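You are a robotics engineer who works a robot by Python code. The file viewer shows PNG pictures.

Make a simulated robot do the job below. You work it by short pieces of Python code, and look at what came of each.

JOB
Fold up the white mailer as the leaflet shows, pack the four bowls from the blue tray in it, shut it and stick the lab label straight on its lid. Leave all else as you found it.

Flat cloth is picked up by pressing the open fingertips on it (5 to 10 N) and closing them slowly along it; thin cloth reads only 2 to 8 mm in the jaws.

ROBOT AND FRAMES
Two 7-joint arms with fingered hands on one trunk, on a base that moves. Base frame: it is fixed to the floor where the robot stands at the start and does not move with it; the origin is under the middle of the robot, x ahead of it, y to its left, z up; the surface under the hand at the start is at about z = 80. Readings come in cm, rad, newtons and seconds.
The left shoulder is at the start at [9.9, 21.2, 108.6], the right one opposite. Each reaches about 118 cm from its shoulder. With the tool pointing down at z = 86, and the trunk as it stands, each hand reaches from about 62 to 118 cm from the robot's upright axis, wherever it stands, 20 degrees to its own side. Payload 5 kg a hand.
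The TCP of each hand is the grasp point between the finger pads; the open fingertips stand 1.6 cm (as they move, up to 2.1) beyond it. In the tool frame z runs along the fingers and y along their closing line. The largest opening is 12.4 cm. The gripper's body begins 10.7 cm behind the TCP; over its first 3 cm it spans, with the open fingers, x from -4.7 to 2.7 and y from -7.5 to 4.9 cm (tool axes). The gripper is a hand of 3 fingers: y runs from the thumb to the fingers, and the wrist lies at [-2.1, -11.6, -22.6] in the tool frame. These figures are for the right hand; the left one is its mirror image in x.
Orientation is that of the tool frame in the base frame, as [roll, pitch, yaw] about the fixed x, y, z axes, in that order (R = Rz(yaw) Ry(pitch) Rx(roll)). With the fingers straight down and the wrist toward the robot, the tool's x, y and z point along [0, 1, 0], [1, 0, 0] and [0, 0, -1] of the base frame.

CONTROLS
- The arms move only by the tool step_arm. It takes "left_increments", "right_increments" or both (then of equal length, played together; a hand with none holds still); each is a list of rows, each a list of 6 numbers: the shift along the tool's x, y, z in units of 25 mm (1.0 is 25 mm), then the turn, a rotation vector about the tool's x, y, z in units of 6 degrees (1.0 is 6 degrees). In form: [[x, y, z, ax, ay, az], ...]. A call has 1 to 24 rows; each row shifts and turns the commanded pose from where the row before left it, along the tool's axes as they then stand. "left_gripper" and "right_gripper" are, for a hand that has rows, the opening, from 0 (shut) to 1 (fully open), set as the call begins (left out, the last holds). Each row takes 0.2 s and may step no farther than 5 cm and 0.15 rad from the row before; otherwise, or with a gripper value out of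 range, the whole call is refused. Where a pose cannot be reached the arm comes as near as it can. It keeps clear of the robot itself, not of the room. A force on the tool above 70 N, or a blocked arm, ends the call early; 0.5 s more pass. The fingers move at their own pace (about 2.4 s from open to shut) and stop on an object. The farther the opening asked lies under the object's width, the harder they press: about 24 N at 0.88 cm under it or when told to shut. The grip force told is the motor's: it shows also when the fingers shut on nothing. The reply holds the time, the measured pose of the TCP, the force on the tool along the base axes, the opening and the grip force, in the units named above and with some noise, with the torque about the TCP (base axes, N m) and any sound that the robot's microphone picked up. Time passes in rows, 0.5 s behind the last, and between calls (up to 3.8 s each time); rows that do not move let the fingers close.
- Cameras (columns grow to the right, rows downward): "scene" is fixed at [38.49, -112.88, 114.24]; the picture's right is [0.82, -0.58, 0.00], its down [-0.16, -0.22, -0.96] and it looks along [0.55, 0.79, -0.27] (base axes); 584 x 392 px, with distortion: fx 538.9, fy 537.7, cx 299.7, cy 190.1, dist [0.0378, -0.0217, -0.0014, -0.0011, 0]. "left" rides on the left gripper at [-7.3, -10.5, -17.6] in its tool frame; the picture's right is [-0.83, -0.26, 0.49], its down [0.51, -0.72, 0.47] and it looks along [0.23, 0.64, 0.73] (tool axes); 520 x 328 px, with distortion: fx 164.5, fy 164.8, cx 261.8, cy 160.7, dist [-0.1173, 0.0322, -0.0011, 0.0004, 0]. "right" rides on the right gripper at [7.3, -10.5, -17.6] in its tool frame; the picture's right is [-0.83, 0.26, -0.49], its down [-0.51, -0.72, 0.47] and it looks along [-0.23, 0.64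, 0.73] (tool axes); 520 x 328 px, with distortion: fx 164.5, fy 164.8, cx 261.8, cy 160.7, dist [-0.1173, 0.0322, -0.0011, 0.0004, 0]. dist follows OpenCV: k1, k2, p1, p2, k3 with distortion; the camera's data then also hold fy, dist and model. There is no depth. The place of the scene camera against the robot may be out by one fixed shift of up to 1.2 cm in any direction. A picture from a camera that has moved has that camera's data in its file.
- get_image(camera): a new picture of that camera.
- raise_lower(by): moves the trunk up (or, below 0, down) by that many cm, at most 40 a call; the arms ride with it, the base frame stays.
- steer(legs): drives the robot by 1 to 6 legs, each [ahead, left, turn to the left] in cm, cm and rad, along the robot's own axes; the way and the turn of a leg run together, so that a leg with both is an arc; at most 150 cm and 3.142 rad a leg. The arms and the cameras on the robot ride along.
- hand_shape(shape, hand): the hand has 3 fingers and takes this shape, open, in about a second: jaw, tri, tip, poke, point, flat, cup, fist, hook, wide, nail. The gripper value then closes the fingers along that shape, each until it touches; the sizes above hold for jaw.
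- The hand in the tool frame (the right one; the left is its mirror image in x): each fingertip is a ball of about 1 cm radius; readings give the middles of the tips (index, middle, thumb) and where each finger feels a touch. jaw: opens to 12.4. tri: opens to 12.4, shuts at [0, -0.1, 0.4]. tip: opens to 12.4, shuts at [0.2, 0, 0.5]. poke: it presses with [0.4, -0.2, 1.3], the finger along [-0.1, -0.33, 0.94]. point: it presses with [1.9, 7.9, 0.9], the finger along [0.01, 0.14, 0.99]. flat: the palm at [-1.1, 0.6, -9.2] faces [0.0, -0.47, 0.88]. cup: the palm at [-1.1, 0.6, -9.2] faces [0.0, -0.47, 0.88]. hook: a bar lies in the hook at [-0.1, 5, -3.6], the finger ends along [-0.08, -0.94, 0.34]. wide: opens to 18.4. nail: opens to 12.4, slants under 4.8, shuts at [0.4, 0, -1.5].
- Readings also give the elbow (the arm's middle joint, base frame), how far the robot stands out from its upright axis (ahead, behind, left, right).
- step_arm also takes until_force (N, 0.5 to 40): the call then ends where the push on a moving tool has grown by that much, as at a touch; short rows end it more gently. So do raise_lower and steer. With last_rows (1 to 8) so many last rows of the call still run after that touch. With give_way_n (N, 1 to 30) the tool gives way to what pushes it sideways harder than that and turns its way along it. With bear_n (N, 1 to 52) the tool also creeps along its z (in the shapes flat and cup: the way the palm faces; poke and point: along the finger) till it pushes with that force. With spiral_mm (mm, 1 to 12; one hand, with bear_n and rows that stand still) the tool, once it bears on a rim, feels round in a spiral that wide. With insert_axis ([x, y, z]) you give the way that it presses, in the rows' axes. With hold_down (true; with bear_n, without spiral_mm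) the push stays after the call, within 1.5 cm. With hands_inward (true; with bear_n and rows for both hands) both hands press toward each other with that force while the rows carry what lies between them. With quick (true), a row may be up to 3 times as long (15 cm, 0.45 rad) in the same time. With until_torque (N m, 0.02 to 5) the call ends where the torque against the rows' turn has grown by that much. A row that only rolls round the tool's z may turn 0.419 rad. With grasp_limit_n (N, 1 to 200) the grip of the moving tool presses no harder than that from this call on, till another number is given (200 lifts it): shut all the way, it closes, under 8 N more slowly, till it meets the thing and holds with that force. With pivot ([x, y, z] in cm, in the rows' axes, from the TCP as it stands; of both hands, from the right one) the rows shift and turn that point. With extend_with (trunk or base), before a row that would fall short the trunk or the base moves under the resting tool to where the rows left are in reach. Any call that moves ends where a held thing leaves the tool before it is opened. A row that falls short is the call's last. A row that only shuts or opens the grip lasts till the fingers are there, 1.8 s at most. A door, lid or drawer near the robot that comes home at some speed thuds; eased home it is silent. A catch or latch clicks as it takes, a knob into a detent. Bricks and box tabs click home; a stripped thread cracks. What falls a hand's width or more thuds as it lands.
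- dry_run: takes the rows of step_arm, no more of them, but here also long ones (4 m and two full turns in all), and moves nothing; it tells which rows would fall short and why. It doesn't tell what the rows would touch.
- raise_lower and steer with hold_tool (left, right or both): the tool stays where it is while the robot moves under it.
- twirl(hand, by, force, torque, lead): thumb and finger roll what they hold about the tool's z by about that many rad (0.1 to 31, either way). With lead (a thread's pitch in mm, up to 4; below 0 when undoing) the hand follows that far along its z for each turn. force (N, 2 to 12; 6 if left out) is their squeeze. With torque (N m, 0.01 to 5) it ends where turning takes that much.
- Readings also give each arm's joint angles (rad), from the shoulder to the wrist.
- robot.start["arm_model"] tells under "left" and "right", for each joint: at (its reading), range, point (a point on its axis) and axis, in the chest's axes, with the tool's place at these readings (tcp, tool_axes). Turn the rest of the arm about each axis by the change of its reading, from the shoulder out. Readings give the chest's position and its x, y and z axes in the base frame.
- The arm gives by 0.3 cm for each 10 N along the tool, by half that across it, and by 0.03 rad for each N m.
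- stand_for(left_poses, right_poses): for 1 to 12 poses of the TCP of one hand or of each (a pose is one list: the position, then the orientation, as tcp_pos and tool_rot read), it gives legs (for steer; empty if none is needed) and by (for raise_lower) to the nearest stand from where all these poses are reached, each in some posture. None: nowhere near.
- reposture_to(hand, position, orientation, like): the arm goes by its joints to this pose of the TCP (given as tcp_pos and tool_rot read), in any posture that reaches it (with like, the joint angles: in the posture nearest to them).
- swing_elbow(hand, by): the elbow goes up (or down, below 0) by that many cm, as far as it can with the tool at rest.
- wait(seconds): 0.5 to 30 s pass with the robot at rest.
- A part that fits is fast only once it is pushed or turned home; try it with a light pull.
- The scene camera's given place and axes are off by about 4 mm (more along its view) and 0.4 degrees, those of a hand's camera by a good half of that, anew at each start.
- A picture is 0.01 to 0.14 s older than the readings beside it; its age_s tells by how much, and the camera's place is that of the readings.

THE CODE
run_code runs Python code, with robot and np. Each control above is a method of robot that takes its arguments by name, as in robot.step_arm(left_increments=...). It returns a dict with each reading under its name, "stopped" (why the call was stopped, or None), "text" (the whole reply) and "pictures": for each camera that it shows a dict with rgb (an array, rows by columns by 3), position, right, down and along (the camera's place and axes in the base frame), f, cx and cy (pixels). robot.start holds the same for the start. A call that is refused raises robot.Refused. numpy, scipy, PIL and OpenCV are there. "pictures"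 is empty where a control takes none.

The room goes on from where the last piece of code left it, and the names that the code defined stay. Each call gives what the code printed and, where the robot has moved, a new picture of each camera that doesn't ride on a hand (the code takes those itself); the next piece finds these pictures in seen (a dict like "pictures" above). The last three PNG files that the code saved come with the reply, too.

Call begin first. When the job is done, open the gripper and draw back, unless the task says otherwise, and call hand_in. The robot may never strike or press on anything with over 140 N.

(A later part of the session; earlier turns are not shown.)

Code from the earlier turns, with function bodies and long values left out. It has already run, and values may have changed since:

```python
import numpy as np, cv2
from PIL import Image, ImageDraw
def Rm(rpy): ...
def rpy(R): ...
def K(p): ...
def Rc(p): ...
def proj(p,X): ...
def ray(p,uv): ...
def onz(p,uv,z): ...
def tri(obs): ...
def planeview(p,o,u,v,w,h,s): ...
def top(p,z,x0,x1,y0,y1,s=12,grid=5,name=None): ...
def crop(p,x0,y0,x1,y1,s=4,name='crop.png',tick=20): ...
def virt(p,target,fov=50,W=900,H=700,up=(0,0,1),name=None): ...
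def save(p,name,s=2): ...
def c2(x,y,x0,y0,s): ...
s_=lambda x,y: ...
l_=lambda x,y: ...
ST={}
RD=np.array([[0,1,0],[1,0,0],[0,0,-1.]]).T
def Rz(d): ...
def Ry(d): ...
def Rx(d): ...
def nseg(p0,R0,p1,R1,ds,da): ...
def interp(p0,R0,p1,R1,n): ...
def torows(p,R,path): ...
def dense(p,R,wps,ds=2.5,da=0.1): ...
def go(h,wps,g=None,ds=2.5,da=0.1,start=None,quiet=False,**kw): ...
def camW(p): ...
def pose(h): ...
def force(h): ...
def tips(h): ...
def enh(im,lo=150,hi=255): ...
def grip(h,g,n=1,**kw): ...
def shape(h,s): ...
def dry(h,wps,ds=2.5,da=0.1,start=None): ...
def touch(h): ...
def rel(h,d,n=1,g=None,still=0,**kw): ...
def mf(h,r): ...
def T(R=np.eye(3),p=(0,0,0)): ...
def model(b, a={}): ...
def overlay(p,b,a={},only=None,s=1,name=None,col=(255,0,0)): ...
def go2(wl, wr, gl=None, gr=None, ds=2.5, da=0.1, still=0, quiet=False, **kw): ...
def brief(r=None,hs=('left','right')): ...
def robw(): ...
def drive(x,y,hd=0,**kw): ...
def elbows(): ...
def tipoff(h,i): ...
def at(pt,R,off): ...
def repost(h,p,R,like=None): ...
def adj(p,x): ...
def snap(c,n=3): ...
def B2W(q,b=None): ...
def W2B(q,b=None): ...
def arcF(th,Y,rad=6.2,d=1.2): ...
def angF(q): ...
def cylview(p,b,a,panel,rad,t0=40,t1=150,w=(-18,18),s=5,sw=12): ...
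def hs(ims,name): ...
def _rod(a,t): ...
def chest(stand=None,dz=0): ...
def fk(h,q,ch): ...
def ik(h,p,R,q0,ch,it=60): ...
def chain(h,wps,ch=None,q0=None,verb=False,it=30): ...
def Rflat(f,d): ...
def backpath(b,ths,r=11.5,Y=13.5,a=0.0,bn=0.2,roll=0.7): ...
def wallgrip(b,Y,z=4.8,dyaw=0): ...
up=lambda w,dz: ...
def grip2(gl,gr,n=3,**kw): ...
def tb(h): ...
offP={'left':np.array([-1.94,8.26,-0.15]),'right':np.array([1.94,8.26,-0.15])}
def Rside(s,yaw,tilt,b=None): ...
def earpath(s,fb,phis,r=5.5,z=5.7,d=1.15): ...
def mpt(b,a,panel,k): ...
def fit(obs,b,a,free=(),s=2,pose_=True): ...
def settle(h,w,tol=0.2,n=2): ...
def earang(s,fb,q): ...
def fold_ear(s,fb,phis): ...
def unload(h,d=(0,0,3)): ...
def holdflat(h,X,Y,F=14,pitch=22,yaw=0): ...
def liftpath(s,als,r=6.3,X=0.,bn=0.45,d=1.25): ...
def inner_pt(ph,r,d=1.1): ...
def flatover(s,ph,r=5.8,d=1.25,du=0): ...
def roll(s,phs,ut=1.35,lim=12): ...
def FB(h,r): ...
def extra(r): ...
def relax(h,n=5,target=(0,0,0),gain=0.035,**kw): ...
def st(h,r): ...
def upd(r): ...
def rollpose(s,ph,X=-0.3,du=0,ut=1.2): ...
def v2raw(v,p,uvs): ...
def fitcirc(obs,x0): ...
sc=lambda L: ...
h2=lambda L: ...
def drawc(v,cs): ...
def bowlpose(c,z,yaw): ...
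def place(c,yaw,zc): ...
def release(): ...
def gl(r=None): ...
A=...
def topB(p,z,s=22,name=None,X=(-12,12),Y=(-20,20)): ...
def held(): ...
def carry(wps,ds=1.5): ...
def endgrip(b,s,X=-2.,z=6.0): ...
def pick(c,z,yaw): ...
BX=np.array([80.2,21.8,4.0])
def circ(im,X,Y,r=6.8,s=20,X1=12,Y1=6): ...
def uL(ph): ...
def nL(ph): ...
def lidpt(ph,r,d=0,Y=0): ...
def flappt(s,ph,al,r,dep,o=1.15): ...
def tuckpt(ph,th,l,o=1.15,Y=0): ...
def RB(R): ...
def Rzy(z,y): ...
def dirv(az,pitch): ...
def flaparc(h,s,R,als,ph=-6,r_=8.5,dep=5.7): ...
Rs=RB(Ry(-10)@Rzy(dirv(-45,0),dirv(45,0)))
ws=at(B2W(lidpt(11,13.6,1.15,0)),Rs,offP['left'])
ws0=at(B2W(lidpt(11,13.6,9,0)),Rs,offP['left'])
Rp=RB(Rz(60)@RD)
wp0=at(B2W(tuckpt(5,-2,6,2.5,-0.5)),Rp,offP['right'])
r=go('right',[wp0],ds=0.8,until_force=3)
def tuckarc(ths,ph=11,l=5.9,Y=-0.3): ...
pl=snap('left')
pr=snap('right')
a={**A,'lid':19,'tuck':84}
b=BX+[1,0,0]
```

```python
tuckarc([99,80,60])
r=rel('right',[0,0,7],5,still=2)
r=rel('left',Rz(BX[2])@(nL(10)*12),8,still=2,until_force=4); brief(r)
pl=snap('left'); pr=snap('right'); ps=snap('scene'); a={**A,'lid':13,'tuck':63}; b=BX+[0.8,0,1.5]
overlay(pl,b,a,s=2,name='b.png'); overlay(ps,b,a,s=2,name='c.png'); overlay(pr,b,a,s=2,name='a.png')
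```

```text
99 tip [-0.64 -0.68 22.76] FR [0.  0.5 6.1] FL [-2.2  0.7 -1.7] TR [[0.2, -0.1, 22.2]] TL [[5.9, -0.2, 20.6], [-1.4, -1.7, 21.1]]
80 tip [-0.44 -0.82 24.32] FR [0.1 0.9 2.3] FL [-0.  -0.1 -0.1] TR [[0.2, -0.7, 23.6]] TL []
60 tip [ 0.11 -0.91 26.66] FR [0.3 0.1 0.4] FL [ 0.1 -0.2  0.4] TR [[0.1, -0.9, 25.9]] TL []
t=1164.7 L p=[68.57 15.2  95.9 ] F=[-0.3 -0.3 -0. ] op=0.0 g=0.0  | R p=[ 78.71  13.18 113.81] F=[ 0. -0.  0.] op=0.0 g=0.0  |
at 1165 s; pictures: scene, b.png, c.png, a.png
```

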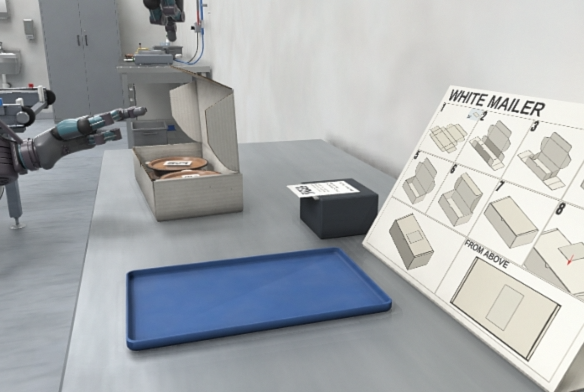

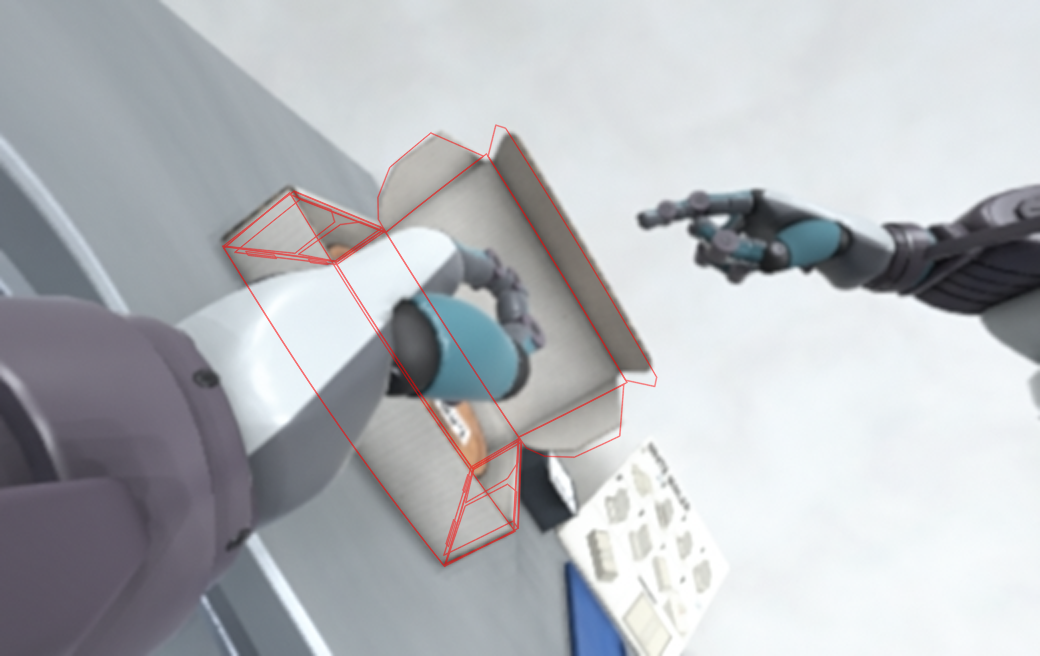

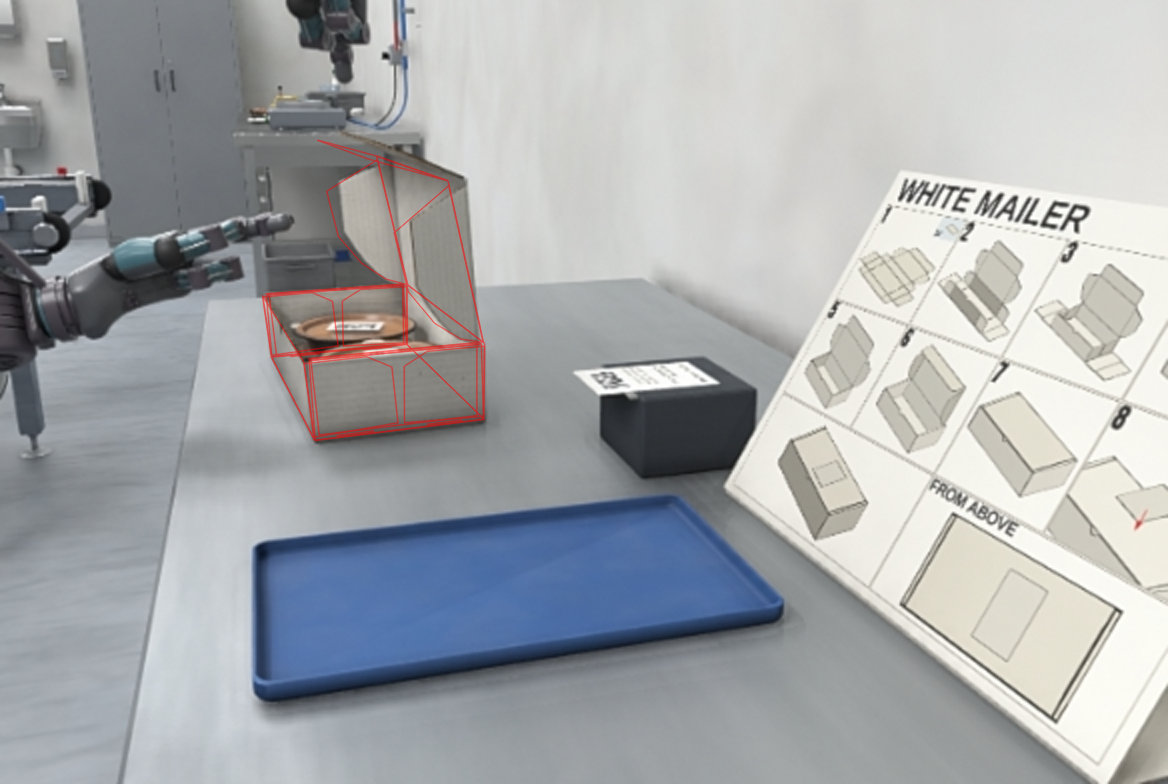

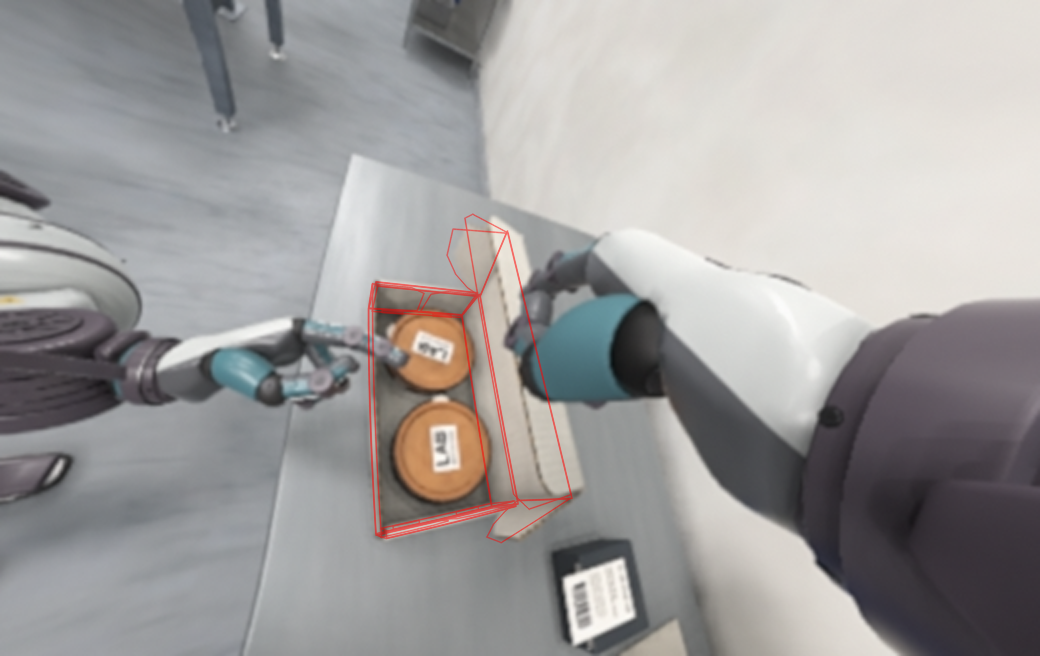

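```python
BX=np.array([81.1,21.9,5.0]); A.update(lid=7,tuck=61)
HN={1:'left',-1:'right'}
def Rv(s,ph): return RB(Ry(-ph)@Rx(-15*s)@Rz(-45*s)@RD)
DV=7.5
offT={1:np.array([0,-DV/2,0.3]),-1:np.array([0,-DV/2,0.3])}
def Vpose(s,ph,dY=0,da=0,dr=0,al=95,dep=3.4):
    p=flappt(s,ph,al,11.8+dr,dep)+np.array([0,s*dY,0])-da*nL(ph)
    return at(B2W(p),Rv(s,ph),offT[s])
for s in (1,-1):
    print(chain(HN[s],[Vpose(s,4.5,4,1.5,12),Vpose(s,4.5,3,1.5)]+[Vpose(s,ph) for ph in (5,20,40,60,65)]))
r=go('left',[(np.array([62,24,101.]),pose('left')[1]),(np.array([64,42,106.]),Rz(-25)@RD)])
r=go('right',[(np.array([80,0,114.]),Rz(50)@RD)])
r=shape('left','jaw'); r=shape('right','jaw')
r=go2([Vpose(1,4.5,4,1.5,12)],[Vpose(-1,4.5,4,1.5,12)],gl=0.44,gr=0.44,still=3)
elbows()
for h in ('left','right'): print(ST[h+'_fingertips'],[W2B(t) for t in tips(h)])
pl=snap('left'); pr=snap('right'); ps=snap('scene')
overlay(pl,BX,A,s=2,name='b.png'); overlay(pr,BX,A,s=2,name='a.png')
```

```text
(np.float64(0.0), np.float64(0.48))
(np.float64(0.0), np.float64(0.56))
t=1169.9 L p=[ 63.83  40.95 106.13] F=[-0.5 -0.5  0.1] op=0.0 g=0.1  |   
t=1170.6 L p=[ 64.06  41.86 106.3 ] F=[ 0.3 -0.4 -0.2] op=0.0 g=0.0  |   
t=1172.9 R p=[ 79.92   0.09 114.17] F=[-0.3  0.5  0.5] op=0.0 g=0.1  |   
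t=1178.9 L p=[ 86.94  41.17 112.84] F=[ 0.1 -0.1 -0.1] op=5.42 g=0.0  | R p=[ 90.06   4.21 112.72] F=[ 0.1 -0.1  0. ] op=5.45 g=0.2  |   
elbows [ 40.49  67.74 110.41] [ 46.51 -33.78 120.1 ] J [1.881, 0.824, -0.796, 1.389, 1.583, -1.265, -0.204] [2.213, 0.644, -1.368, 1.267, 1.902, -0.997, -0.272]
[[-0.84, 3.66, 0.5], [1.64, 3.71, 0.48], [-0.01, -3.9, 0.43]] [array([ 9.47, 15.49, 33.23]), array([11.28, 17.16, 32.95]), array([ 4.82, 21.23, 31.4 ])]
[[0.83, 3.7, 0.43], [-1.48, 3.68, 0.46], [0.05, -3.75, 0.39]] [array([  9.4 , -15.21,  33.18]), array([ 11.04, -16.81,  32.86]), array([  4.78, -20.82,  31.37])]
at 1179 s; pictures: scene, b.png, a.png
```

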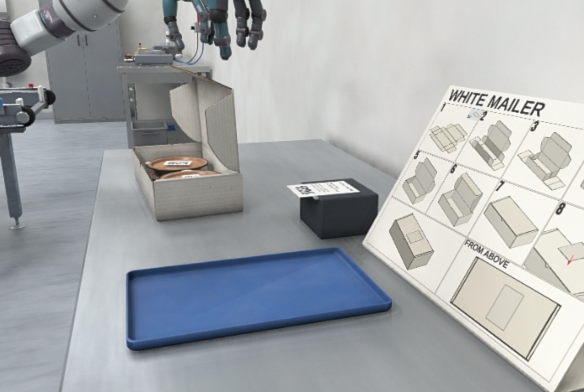

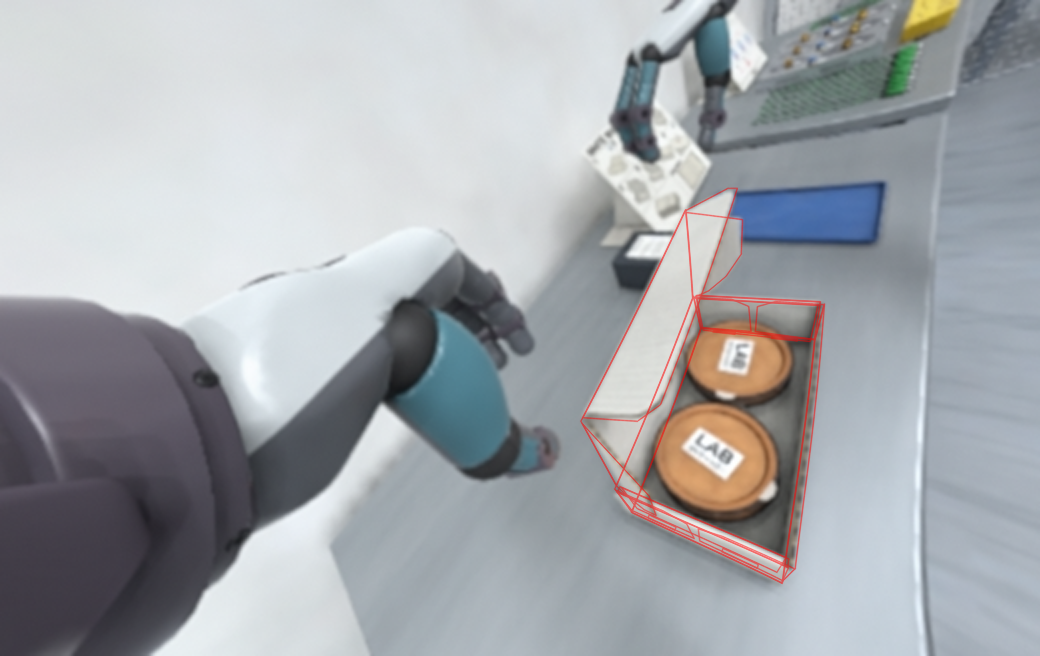

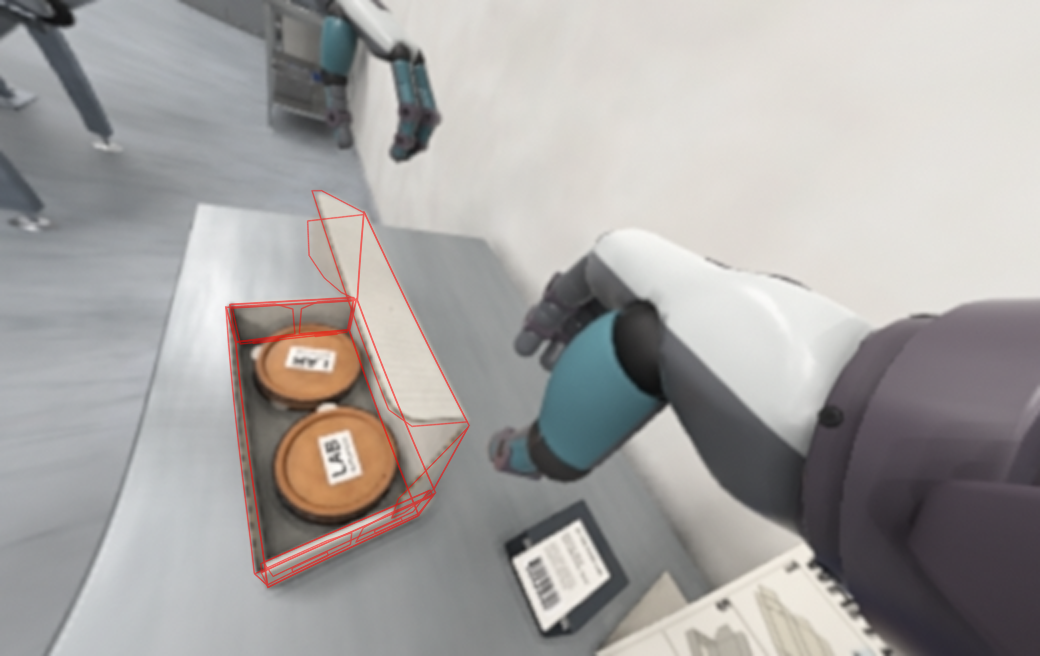

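```python
r=go2([Vpose(1,4.5,3,1.5,0)],[Vpose(-1,4.5,3,1.5,0)],ds=1.0,still=2,until_force=3)
for h in ('left','right'): print([W2B(t) for t in tips(h)],tb(h))
pl=snap('left'); pr=snap('right')
im1=topB(pl,7.85,20,None,(-12,12),(-22,22)); im2=topB(pr,7.85,20,None,(-12,12),(-22,22))
Image.fromarray(np.vstack([im1,im2])).save('c.png')
overlay(pl,BX,A,s=2,name='b.png'); overlay(pr,BX,A,s=2,name='a.png')
```

```text
t=1184.5 L p=[ 87.98  40.05 100.53] F=[ 0.2 -0.2 -0.4] op=5.44 g=0.1  | R p=[ 91.04   5.03 100.57] F=[-0.2 -0.6 -0.2] op=5.46 g=0.1  |   
[array([10.41, 14.29, 20.93]), array([12.22, 15.96, 20.64]), array([ 5.75, 20.01, 19.09])] []
[array([ 10.44, -14.48,  21.03]), array([ 12.08, -16.07,  20.71]), array([  5.82, -20.09,  19.22])] []
at 1184 s; pictures: scene, c.png, b.png, a.png
```

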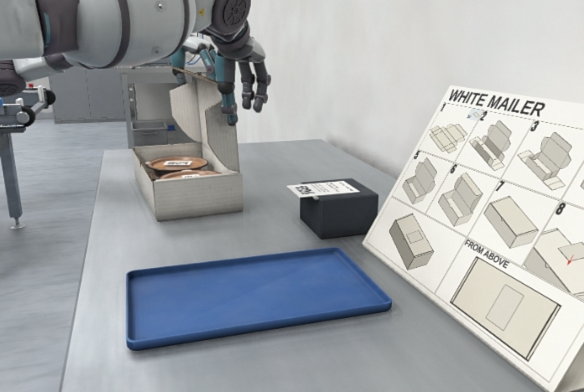

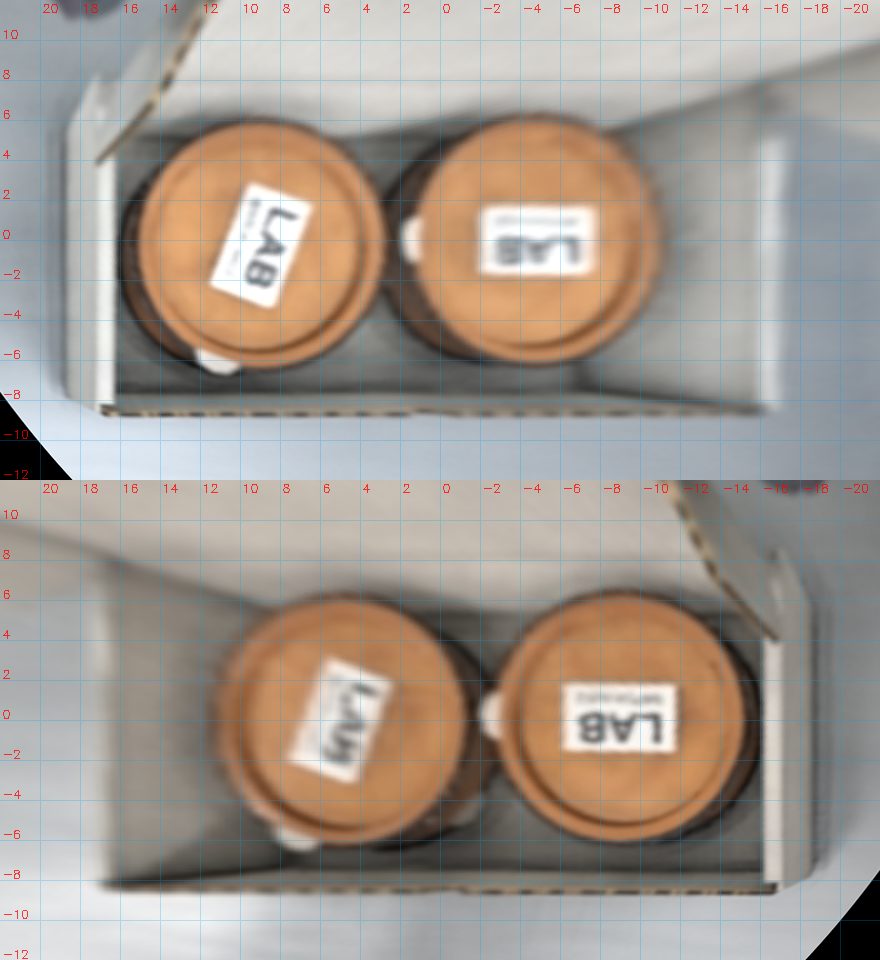

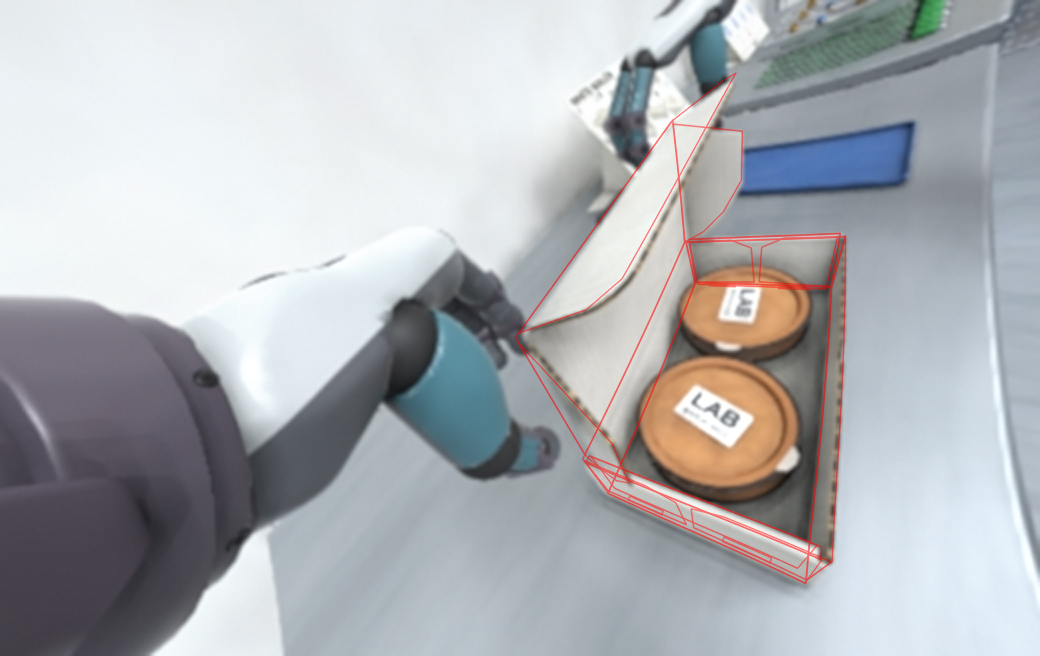

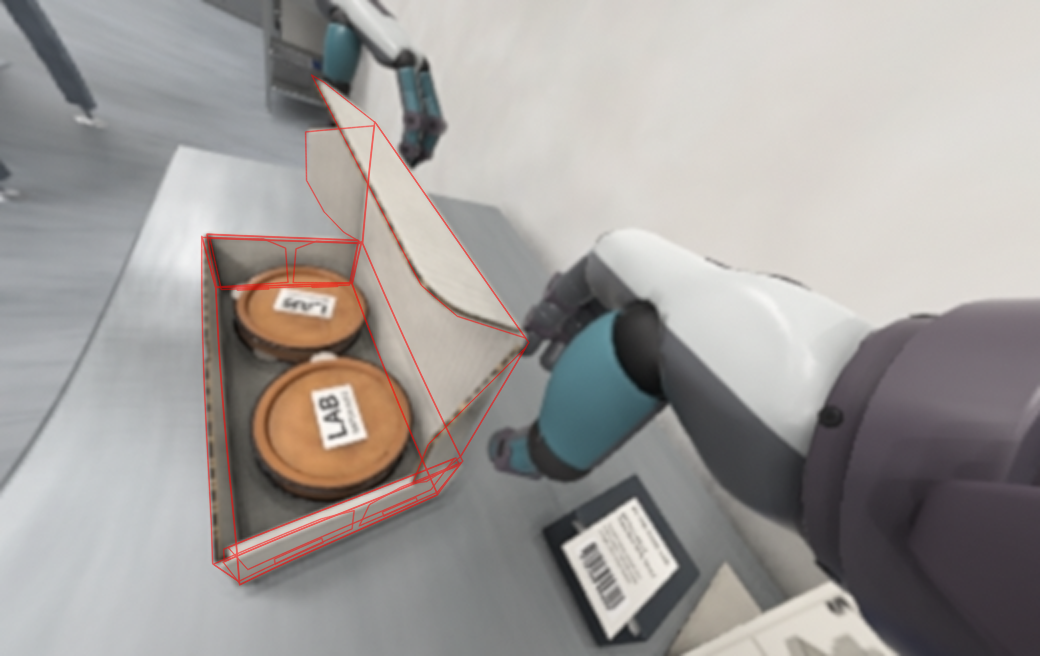

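```python
def vstep(ph,**k):
    wl,wr=Vpose(1,ph,**k),Vpose(-1,ph,**k)
    r=go2([wl],[wr],ds=0.7,da=0.045,still=3,quiet=True)
    print(ph,k,'FL',FB('left',r),'FR',FB('right',r),r['stopped']); print('   TL',tb('left'),'TR',tb('right'),'th',W2B(tips('left')[2]),W2B(tips('right')[2]))
    return (not r['stopped']) and max(np.linalg.norm(FB(h,r)) for h in ('left','right'))<12
ok=vstep(5,dY=3) and vstep(5,dY=1) and vstep(5) and vstep(12) and vstep(20)
pl=snap('left'); pr=snap('right'); a={**A,'lid':22.5,'dL':95,'dR':95}
overlay(pl,BX,a,s=2,name='b.png'); overlay(pr,BX,a,s=2,name='a.png')
hs([virt(pl,B2W([5,16,9]),fov=35,W=560,H=560),virt(pr,B2W([5,-16,9]),fov=35,W=560,H=560)],'c.png')
```

```text
5 {'dY': 3} FL [ 0.2 -0.  -0.2] FR [-0.5 -0.2  0. ] None
   TL [] TR [] th [ 4.2  19.84 19.15] [  4.42 -20.01  19.23]
5 {'dY': 1} FL [-0.   0.9 -0.2] FR [ 0.2 -1.5  0. ] None
   TL [[3.9, 17.2, 19.4]] TR [[7.8, -12.2, 21.1], [3.9, -17.0, 19.2]] th [ 4.16 18.15 19.27] [  4.17 -18.08  19.23]
5 {} FL [0.6 1.8 0.9] FR [-0.7 -1.7  0.7] None
   TL [[7.8, 11.4, 21.0], [4.0, 16.3, 19.2]] TR [[4.1, -16.3, 19.1]] th [ 4.13 17.27 19.13] [  4.02 -17.18  19.13]
12 {} FL [0.1 2.3 0.3] FR [ 0.4 -2.   0.9] None
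   TL [[6.3, 11.2, 20.9], [2.8, 15.9, 18.6]] TR [[6.4, -11.1, 20.9], [3.1, -15.9, 18.7]] th [ 2.83 16.89 18.59] [  2.98 -16.88  18.52]
20 {} FL [0.7 1.3 0.6] FR [ 1.5 -1.7  0.9] None
   TL [[4.6, 11.4, 20.4], [1.5, 16.1, 17.6]] TR [[4.5, -11.3, 20.2], [1.4, -16.0, 17.7]] th [ 1.44 17.05 17.62] [  1.44 -16.98  17.55]
Traceback (most recent call last):
  File "code122", line 9, in <module>
    hs([virt(pl,B2W([5,16,9]),fov=35,W=560,H=560),virt(pr,B2W([5,-16,9]),fov=35,W=560,H=560)],'c.png')
    ~~^^^^^^^^^^^^^^^^^^^^^^^^^^^^^^^^^^^^^^^^^^^^^^^^^^^^^^^^^^^^^^^^^^^^^^^^^^^^^^^^^^^^^^^^^^^^^^^^
  File "code31", line 11, in hs
    H=max(i.shape[0] for i in ims); Image.fromarray(np.hstack([np.pad(i,((0,H-i.shape[0]),(0,4),(0,0))) for i in ims])).save(name)
  File "code31", line 11, in <genexpr>
    H=max(i.shape[0] for i in ims); Image.fromarray(np.hstack([np.pad(i,((0,H-i.shape[0]),(0,4),(0,0))) for i in ims])).save(name)
          ^^^^^^^
AttributeError: 'dict' object has no attribute 'shape'
at 1192 s; pictures: scene, b.png, a.png
```

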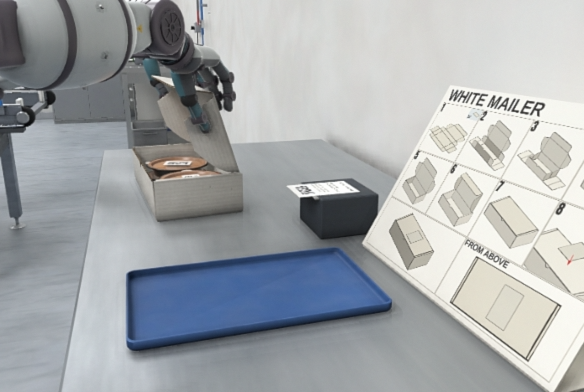

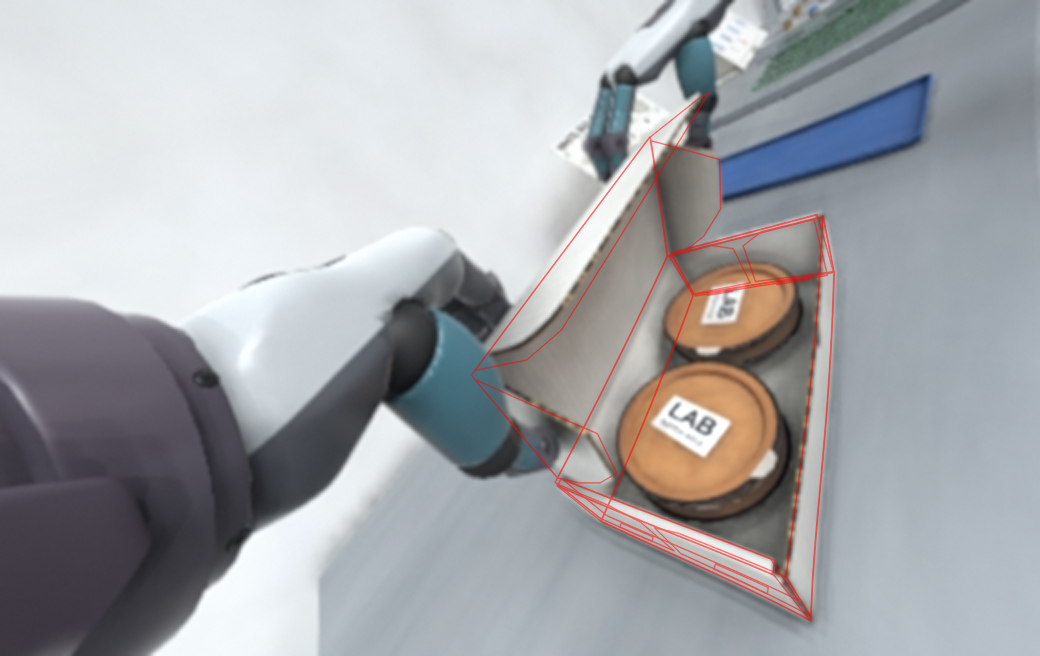

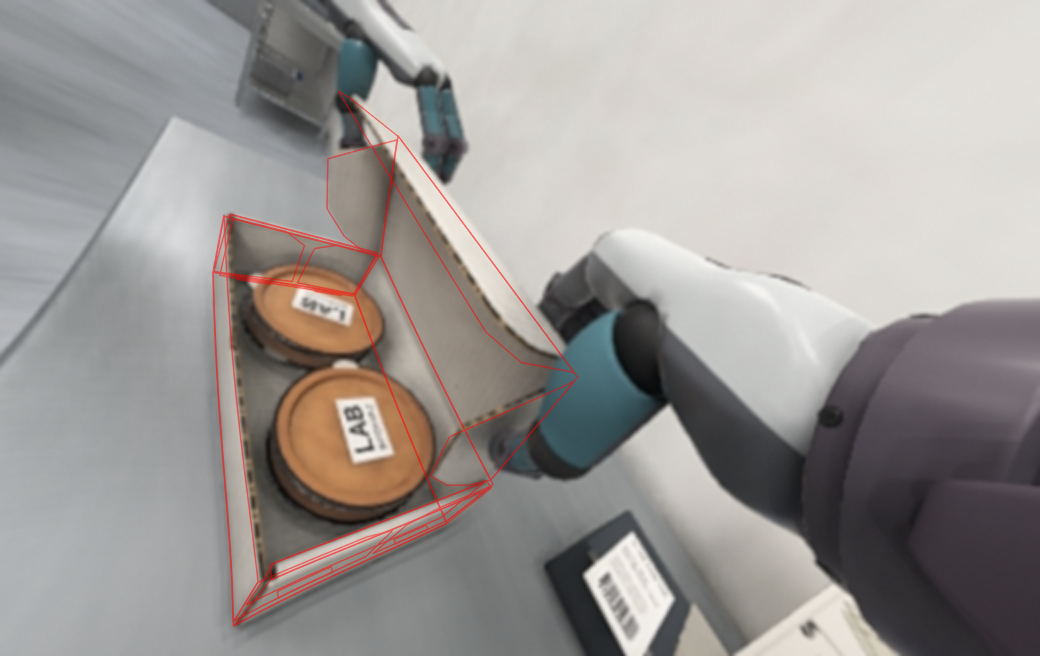

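```python
def vstep(ph,lim=6,**k):
    wl,wr=Vpose(1,ph,**k),Vpose(-1,ph,**k)
    r=go2([wl],[wr],ds=0.7,da=0.045,still=3,quiet=True)
    fl,fr=FB('left',r),FB('right',r)
    print(ph,k,'FL',fl,'FR',fr,'lidF',round(float(-(fl+fr)@nL(ph)),1),r['stopped']); print('   TL',tb('left'),'TR',tb('right'))
    return (not r['stopped']) and max(np.linalg.norm(fl),np.linalg.norm(fr))<lim
for ph in (26,32,38,44):
    if not vstep(ph): break
pl=snap('left'); pr=snap('right'); a={**A,'lid':ph+2.5,'dL':95,'dR':95}
overlay(pl,BX,a,s=2,name='b.png'); save(pr,'a.png')
hs([virt(pl,B2W([3,16,9]),fov=40,W=560,H=560)['rgb'],virt(pr,B2W([3,-16,9]),fov=40,W=560,H=560)['rgb']],'c.png')
```

```text
26 {} FL [0.7 1.6 0.1] FR [ 1.9 -1.5  1. ] lidF 2.8 None
   TL [[3.3, 11.2, 19.7], [0.4, 16.1, 16.7]] TR [[3.3, -11.3, 19.8], [0.4, -16.3, 16.8]]
32 {} FL [ 1.2  1.6 -0.2] FR [ 1.6 -1.6  1.9] lidF 3.3 None
   TL [[2.0, 11.2, 19.3], [-0.5, 16.0, 15.9]] TR [[2.2, -11.3, 19.2], [-0.3, -16.2, 15.9]]
38 {} FL [1.  1.2 1.8] FR [ 0.4 -1.1  1.3] lidF 3.0 None
   TL [[0.8, 11.3, 18.3], [-1.4, 16.2, 14.7]] TR [[0.7, -11.2, 18.6], [-1.4, -16.1, 15.1]]
44 {} FL [-0.3  1.5  1. ] FR [ 0.8 -2.6  1.9] lidF 2.4 None
   TL [[-0.3, 11.3, 17.6], [-1.9, 16.1, 13.9]] TR [[-0.4, -11.2, 17.6], [-2.1, -16.0, 13.8]]
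at 1198 s; pictures: scene, b.png, a.png, c.png
```

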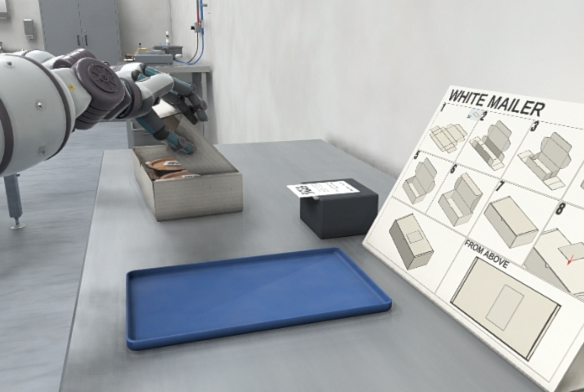

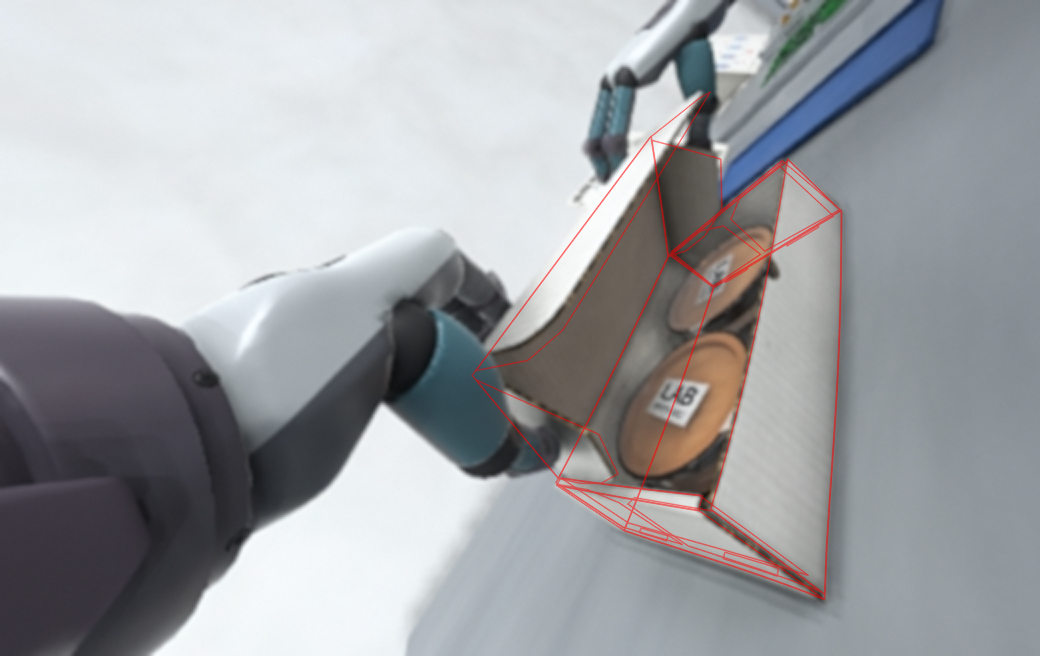

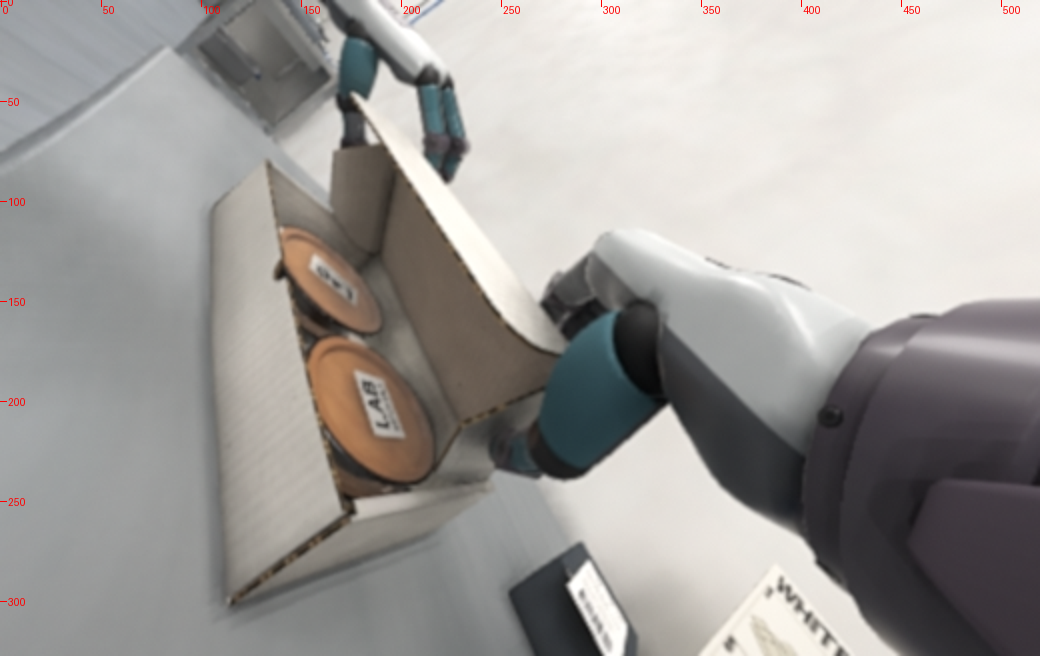

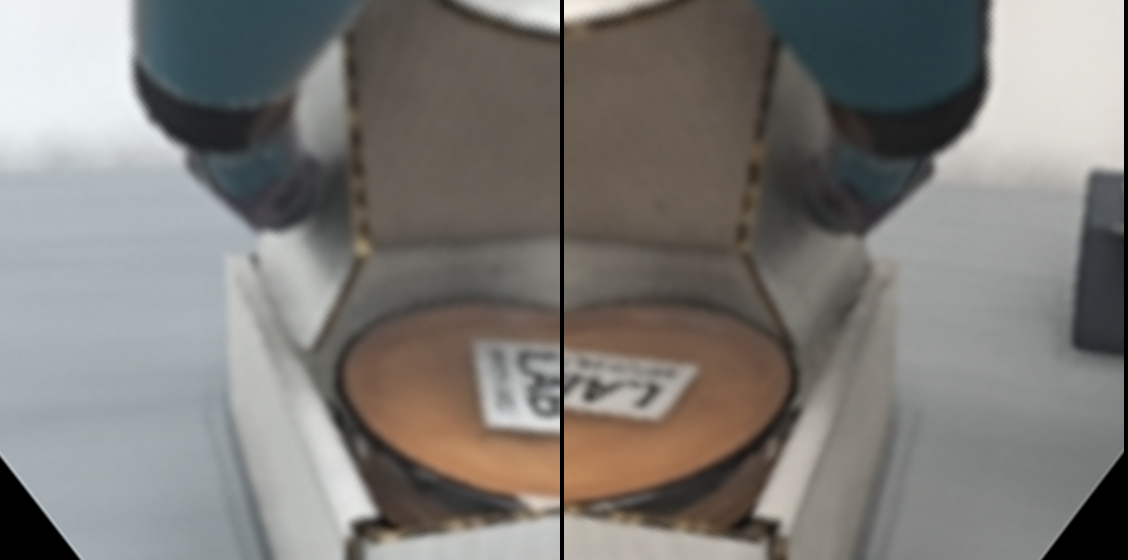

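```python
for ph in (50,56,62):
    if not vstep(ph): break
elbows()
vstep(62,dY=1.2)
pl0=snap('left'); pr0=snap('right')
for da in (2,4,6): vstep(62,dY=1.5,da=da,dr=0.8*da/2)
pl=snap('left'); pr=snap('right'); a={**A,'lid':50,'dL':90,'dR':90}
overlay(pl,BX,a,s=2,name='b.png'); overlay(snap('scene'),BX,a,s=2,name='a.png')
hs([virt(pl0,B2W([0,16,9]),fov=45,W=560,H=560)['rgb'],virt(pr0,B2W([0,-16,9]),fov=45,W=560,H=560)['rgb']],'c.png')
```

```text
50 {} FL [-0.2  1.8  1.8] FR [ 0.  -0.9  1.5] lidF 2.4 None
   TL [[-1.3, 11.2, 16.6], [-2.6, 16.1, 12.7]] TR [[-1.0, -11.3, 16.5], [-2.4, -16.1, 12.6]]
56 {} FL [0.4 1.2 1.4] FR [ 1.3 -2.3  0.6] lidF 2.6 None
   TL [[-2.0, 11.3, 15.4], [-2.9, 16.1, 11.3]] TR [[-1.7, -11.4, 15.3], [-2.8, -16.1, 11.4]]
62 {} FL [0.4 1.3 0.9] FR [ 1.3 -2.5  1.2] lidF 2.7 None
   TL [[-2.6, 11.3, 14.3], [-3.4, 16.0, 10.2]] TR [[-2.7, -11.2, 14.3], [-3.3, -16.0, 10.2]]
elbows [18.78 73.36 90.06] [ 29.87 -41.04  90.55] J [0.883, 0.969, -0.45, 2.028, 0.541, -0.131, -0.093] [1.246, 0.822, -0.866, 1.946, 0.227, -0.148, 0.232]
62 {'dY': 1.2} FL [-0.1 -0.4  0.8] FR [ 0.4 -0.1  0.3] lidF 1.1 None
   TL [[-2.6, 12.3, 14.3]] TR [[-2.6, -12.3, 14.3]]
62 {'dY': 1.5, 'da': 2, 'dr': 0.8} FL [-0.1  0.1  0. ] FR [0.5 0.1 0.3] lidF 0.5 None
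   TL [] TR []
62 {'dY': 1.5, 'da': 4, 'dr': 1.6} FL [ 0.1 -0.  -0.2] FR [ 0.2 -0.1 -0.1] lidF -0.1 None
   TL [] TR []
62 {'dY': 1.5, 'da': 6, 'dr': 2.4000000000000004} FL [ 0.   0.  -0.2] FR [ 0.1 -0.1  0.1] lidF -0.0 None
   TL [] TR []
at 1209 s; pictures: scene, b.png, a.png, c.png
```

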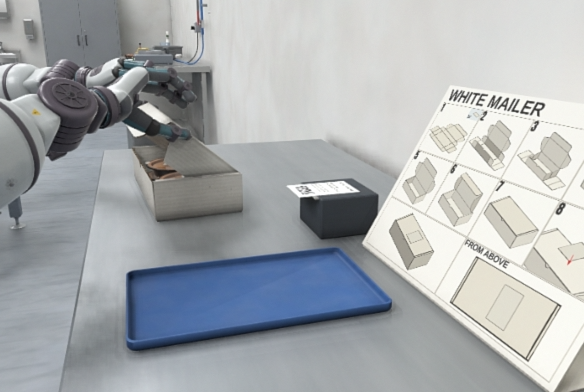

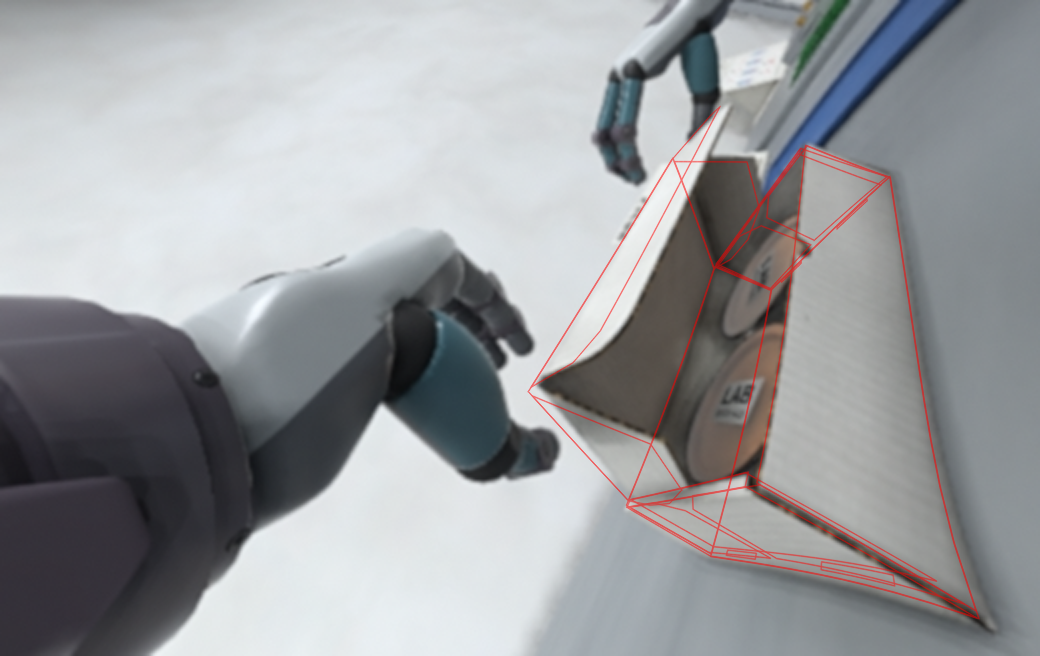

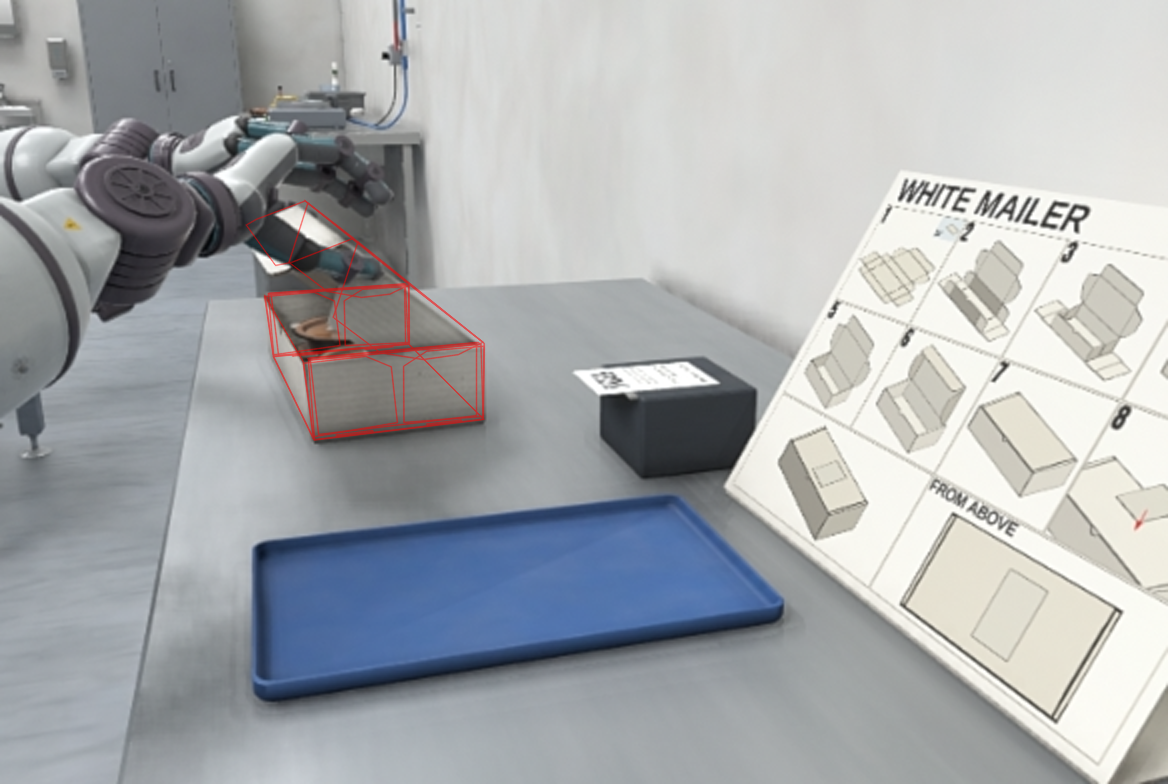

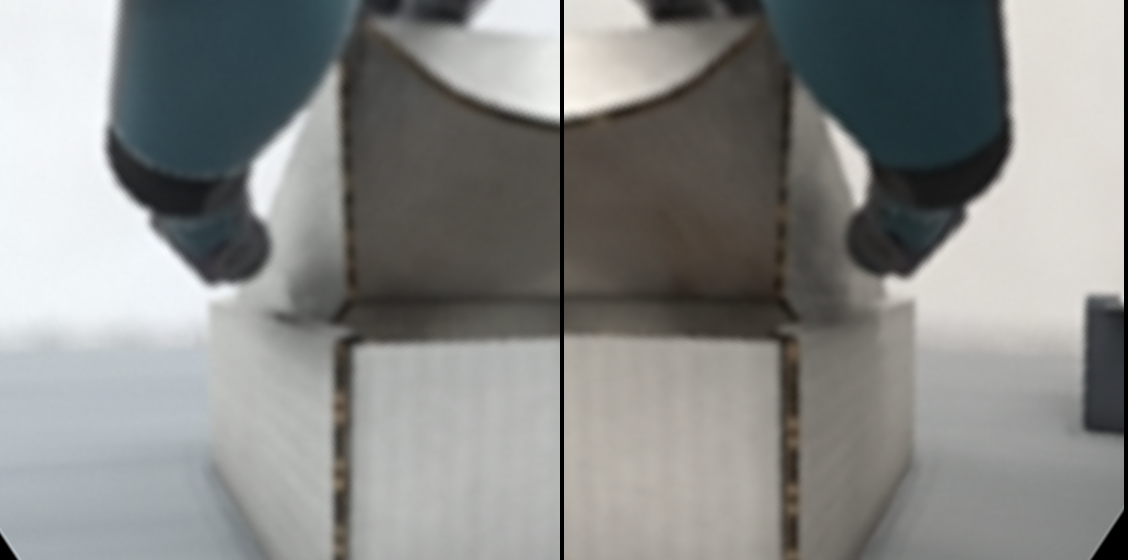

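```python
A.update(lid=51,dL=90,dR=90,tuck=61)
DT=8.6
def Tpose(ph,th,l=4.5,Y=3.0,back=0):
    T=tuckpt(ph,th,l,1.15,Y)
    o=lidpt(ph,0,-1.15,Y); u=uL(ph); t0=(T-o)@u; hh=np.linalg.norm(T-o-t0*u)
    Fp=o+(t0-np.sqrt(DT**2-hh**2))*u
    y=(Fp-T)/DT; x=np.array([0,1.,0]); z=np.cross(x,y)
    return (B2W((Fp+T)/2-(0.45+back)*z),RB(np.c_[x,y,z]))
Rb=RB(Rzy(dirv(-108,30),[1,0,0]))
wb=at(B2W([10.2,15.3,5.5]),Rb,offP['left']); wb0=at(B2W([12,24,9]),Rb,offP['left'])
print(chain('left',[wb0,wb]),chain('right',[Tpose(48.5,61,back=5),Tpose(48.5,61),Tpose(63,104),Tpose(71,100)]))
print(Tpose(48.5,61),Tpose(63,104))
pL,RLn=pose('left'); pR,RRn=pose('right')
r=go2([(pL+Rz(5)@[0,9,3],RLn)],[(pR+Rz(5)@[0,-3,8],RRn)])
r=shape('left','point')
r=go('left',[(wb0[0]+[-2,3,4],wb0[1]),wb0])
w0=Tpose(48.5,61,back=6)
r=go('right',[(w0[0]+[0,-8,3],w0[1]),w0],g=(DT-2.05)/12.35,grasp_limit_n=200); settle('right',w0,0.15)
for h in ('left','right'): print([W2B(t) for t in tips(h)],tb(h))
pl=snap('left'); pr=snap('right')
overlay(pl,BX,A,s=2,name='b.png'); overlay(pr,BX,A,s=2,name='a.png')
```

```text
(np.float64(0.0), np.float64(0.76)) (np.float64(0.0), np.float64(0.51))
(array([77.04, 24.56, 98.08]), array([[-0.09,  0.98, -0.17],
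       [ 1.  ,  0.09, -0.01],
       [ 0.  , -0.17, -0.99]])) (array([76.92, 24.55, 92.82]), array([[-0.09,  0.96,  0.26],
       [ 1.  ,  0.08,  0.02],
       [ 0.  ,  0.26, -0.96]]))
t=1210.2 L p=[ 76.62  46.51 102.76] F=[0.4 0.  0.8] op=5.52 g=0.1  | R p=[ 80.56   2.61 107.64] F=[0.7 0.1 0.6] op=5.48 g=0.1  |   
t=1217.6 L p=[82.72 48.9  88.54] F=[-0.6 -1.1 -0.3] op=0.0 g=0.1  |   
t=1222.1 R p=[ 78.13  24.8  103.84] F=[-0.3 -0.1 -0.3] op=6.36 g=0.0  |   
[array([11.39, 24.19,  8.86]), array([ 4.97, 33.49, 10.84]), array([ 8.29, 27.52, 11.49])] []
[array([ 1.48,  4.04, 22.74]), array([ 1.5 ,  1.59, 22.68]), array([-6.95,  3.18, 24.43])] []
at 1224 s; pictures: scene, b.png, a.png
```

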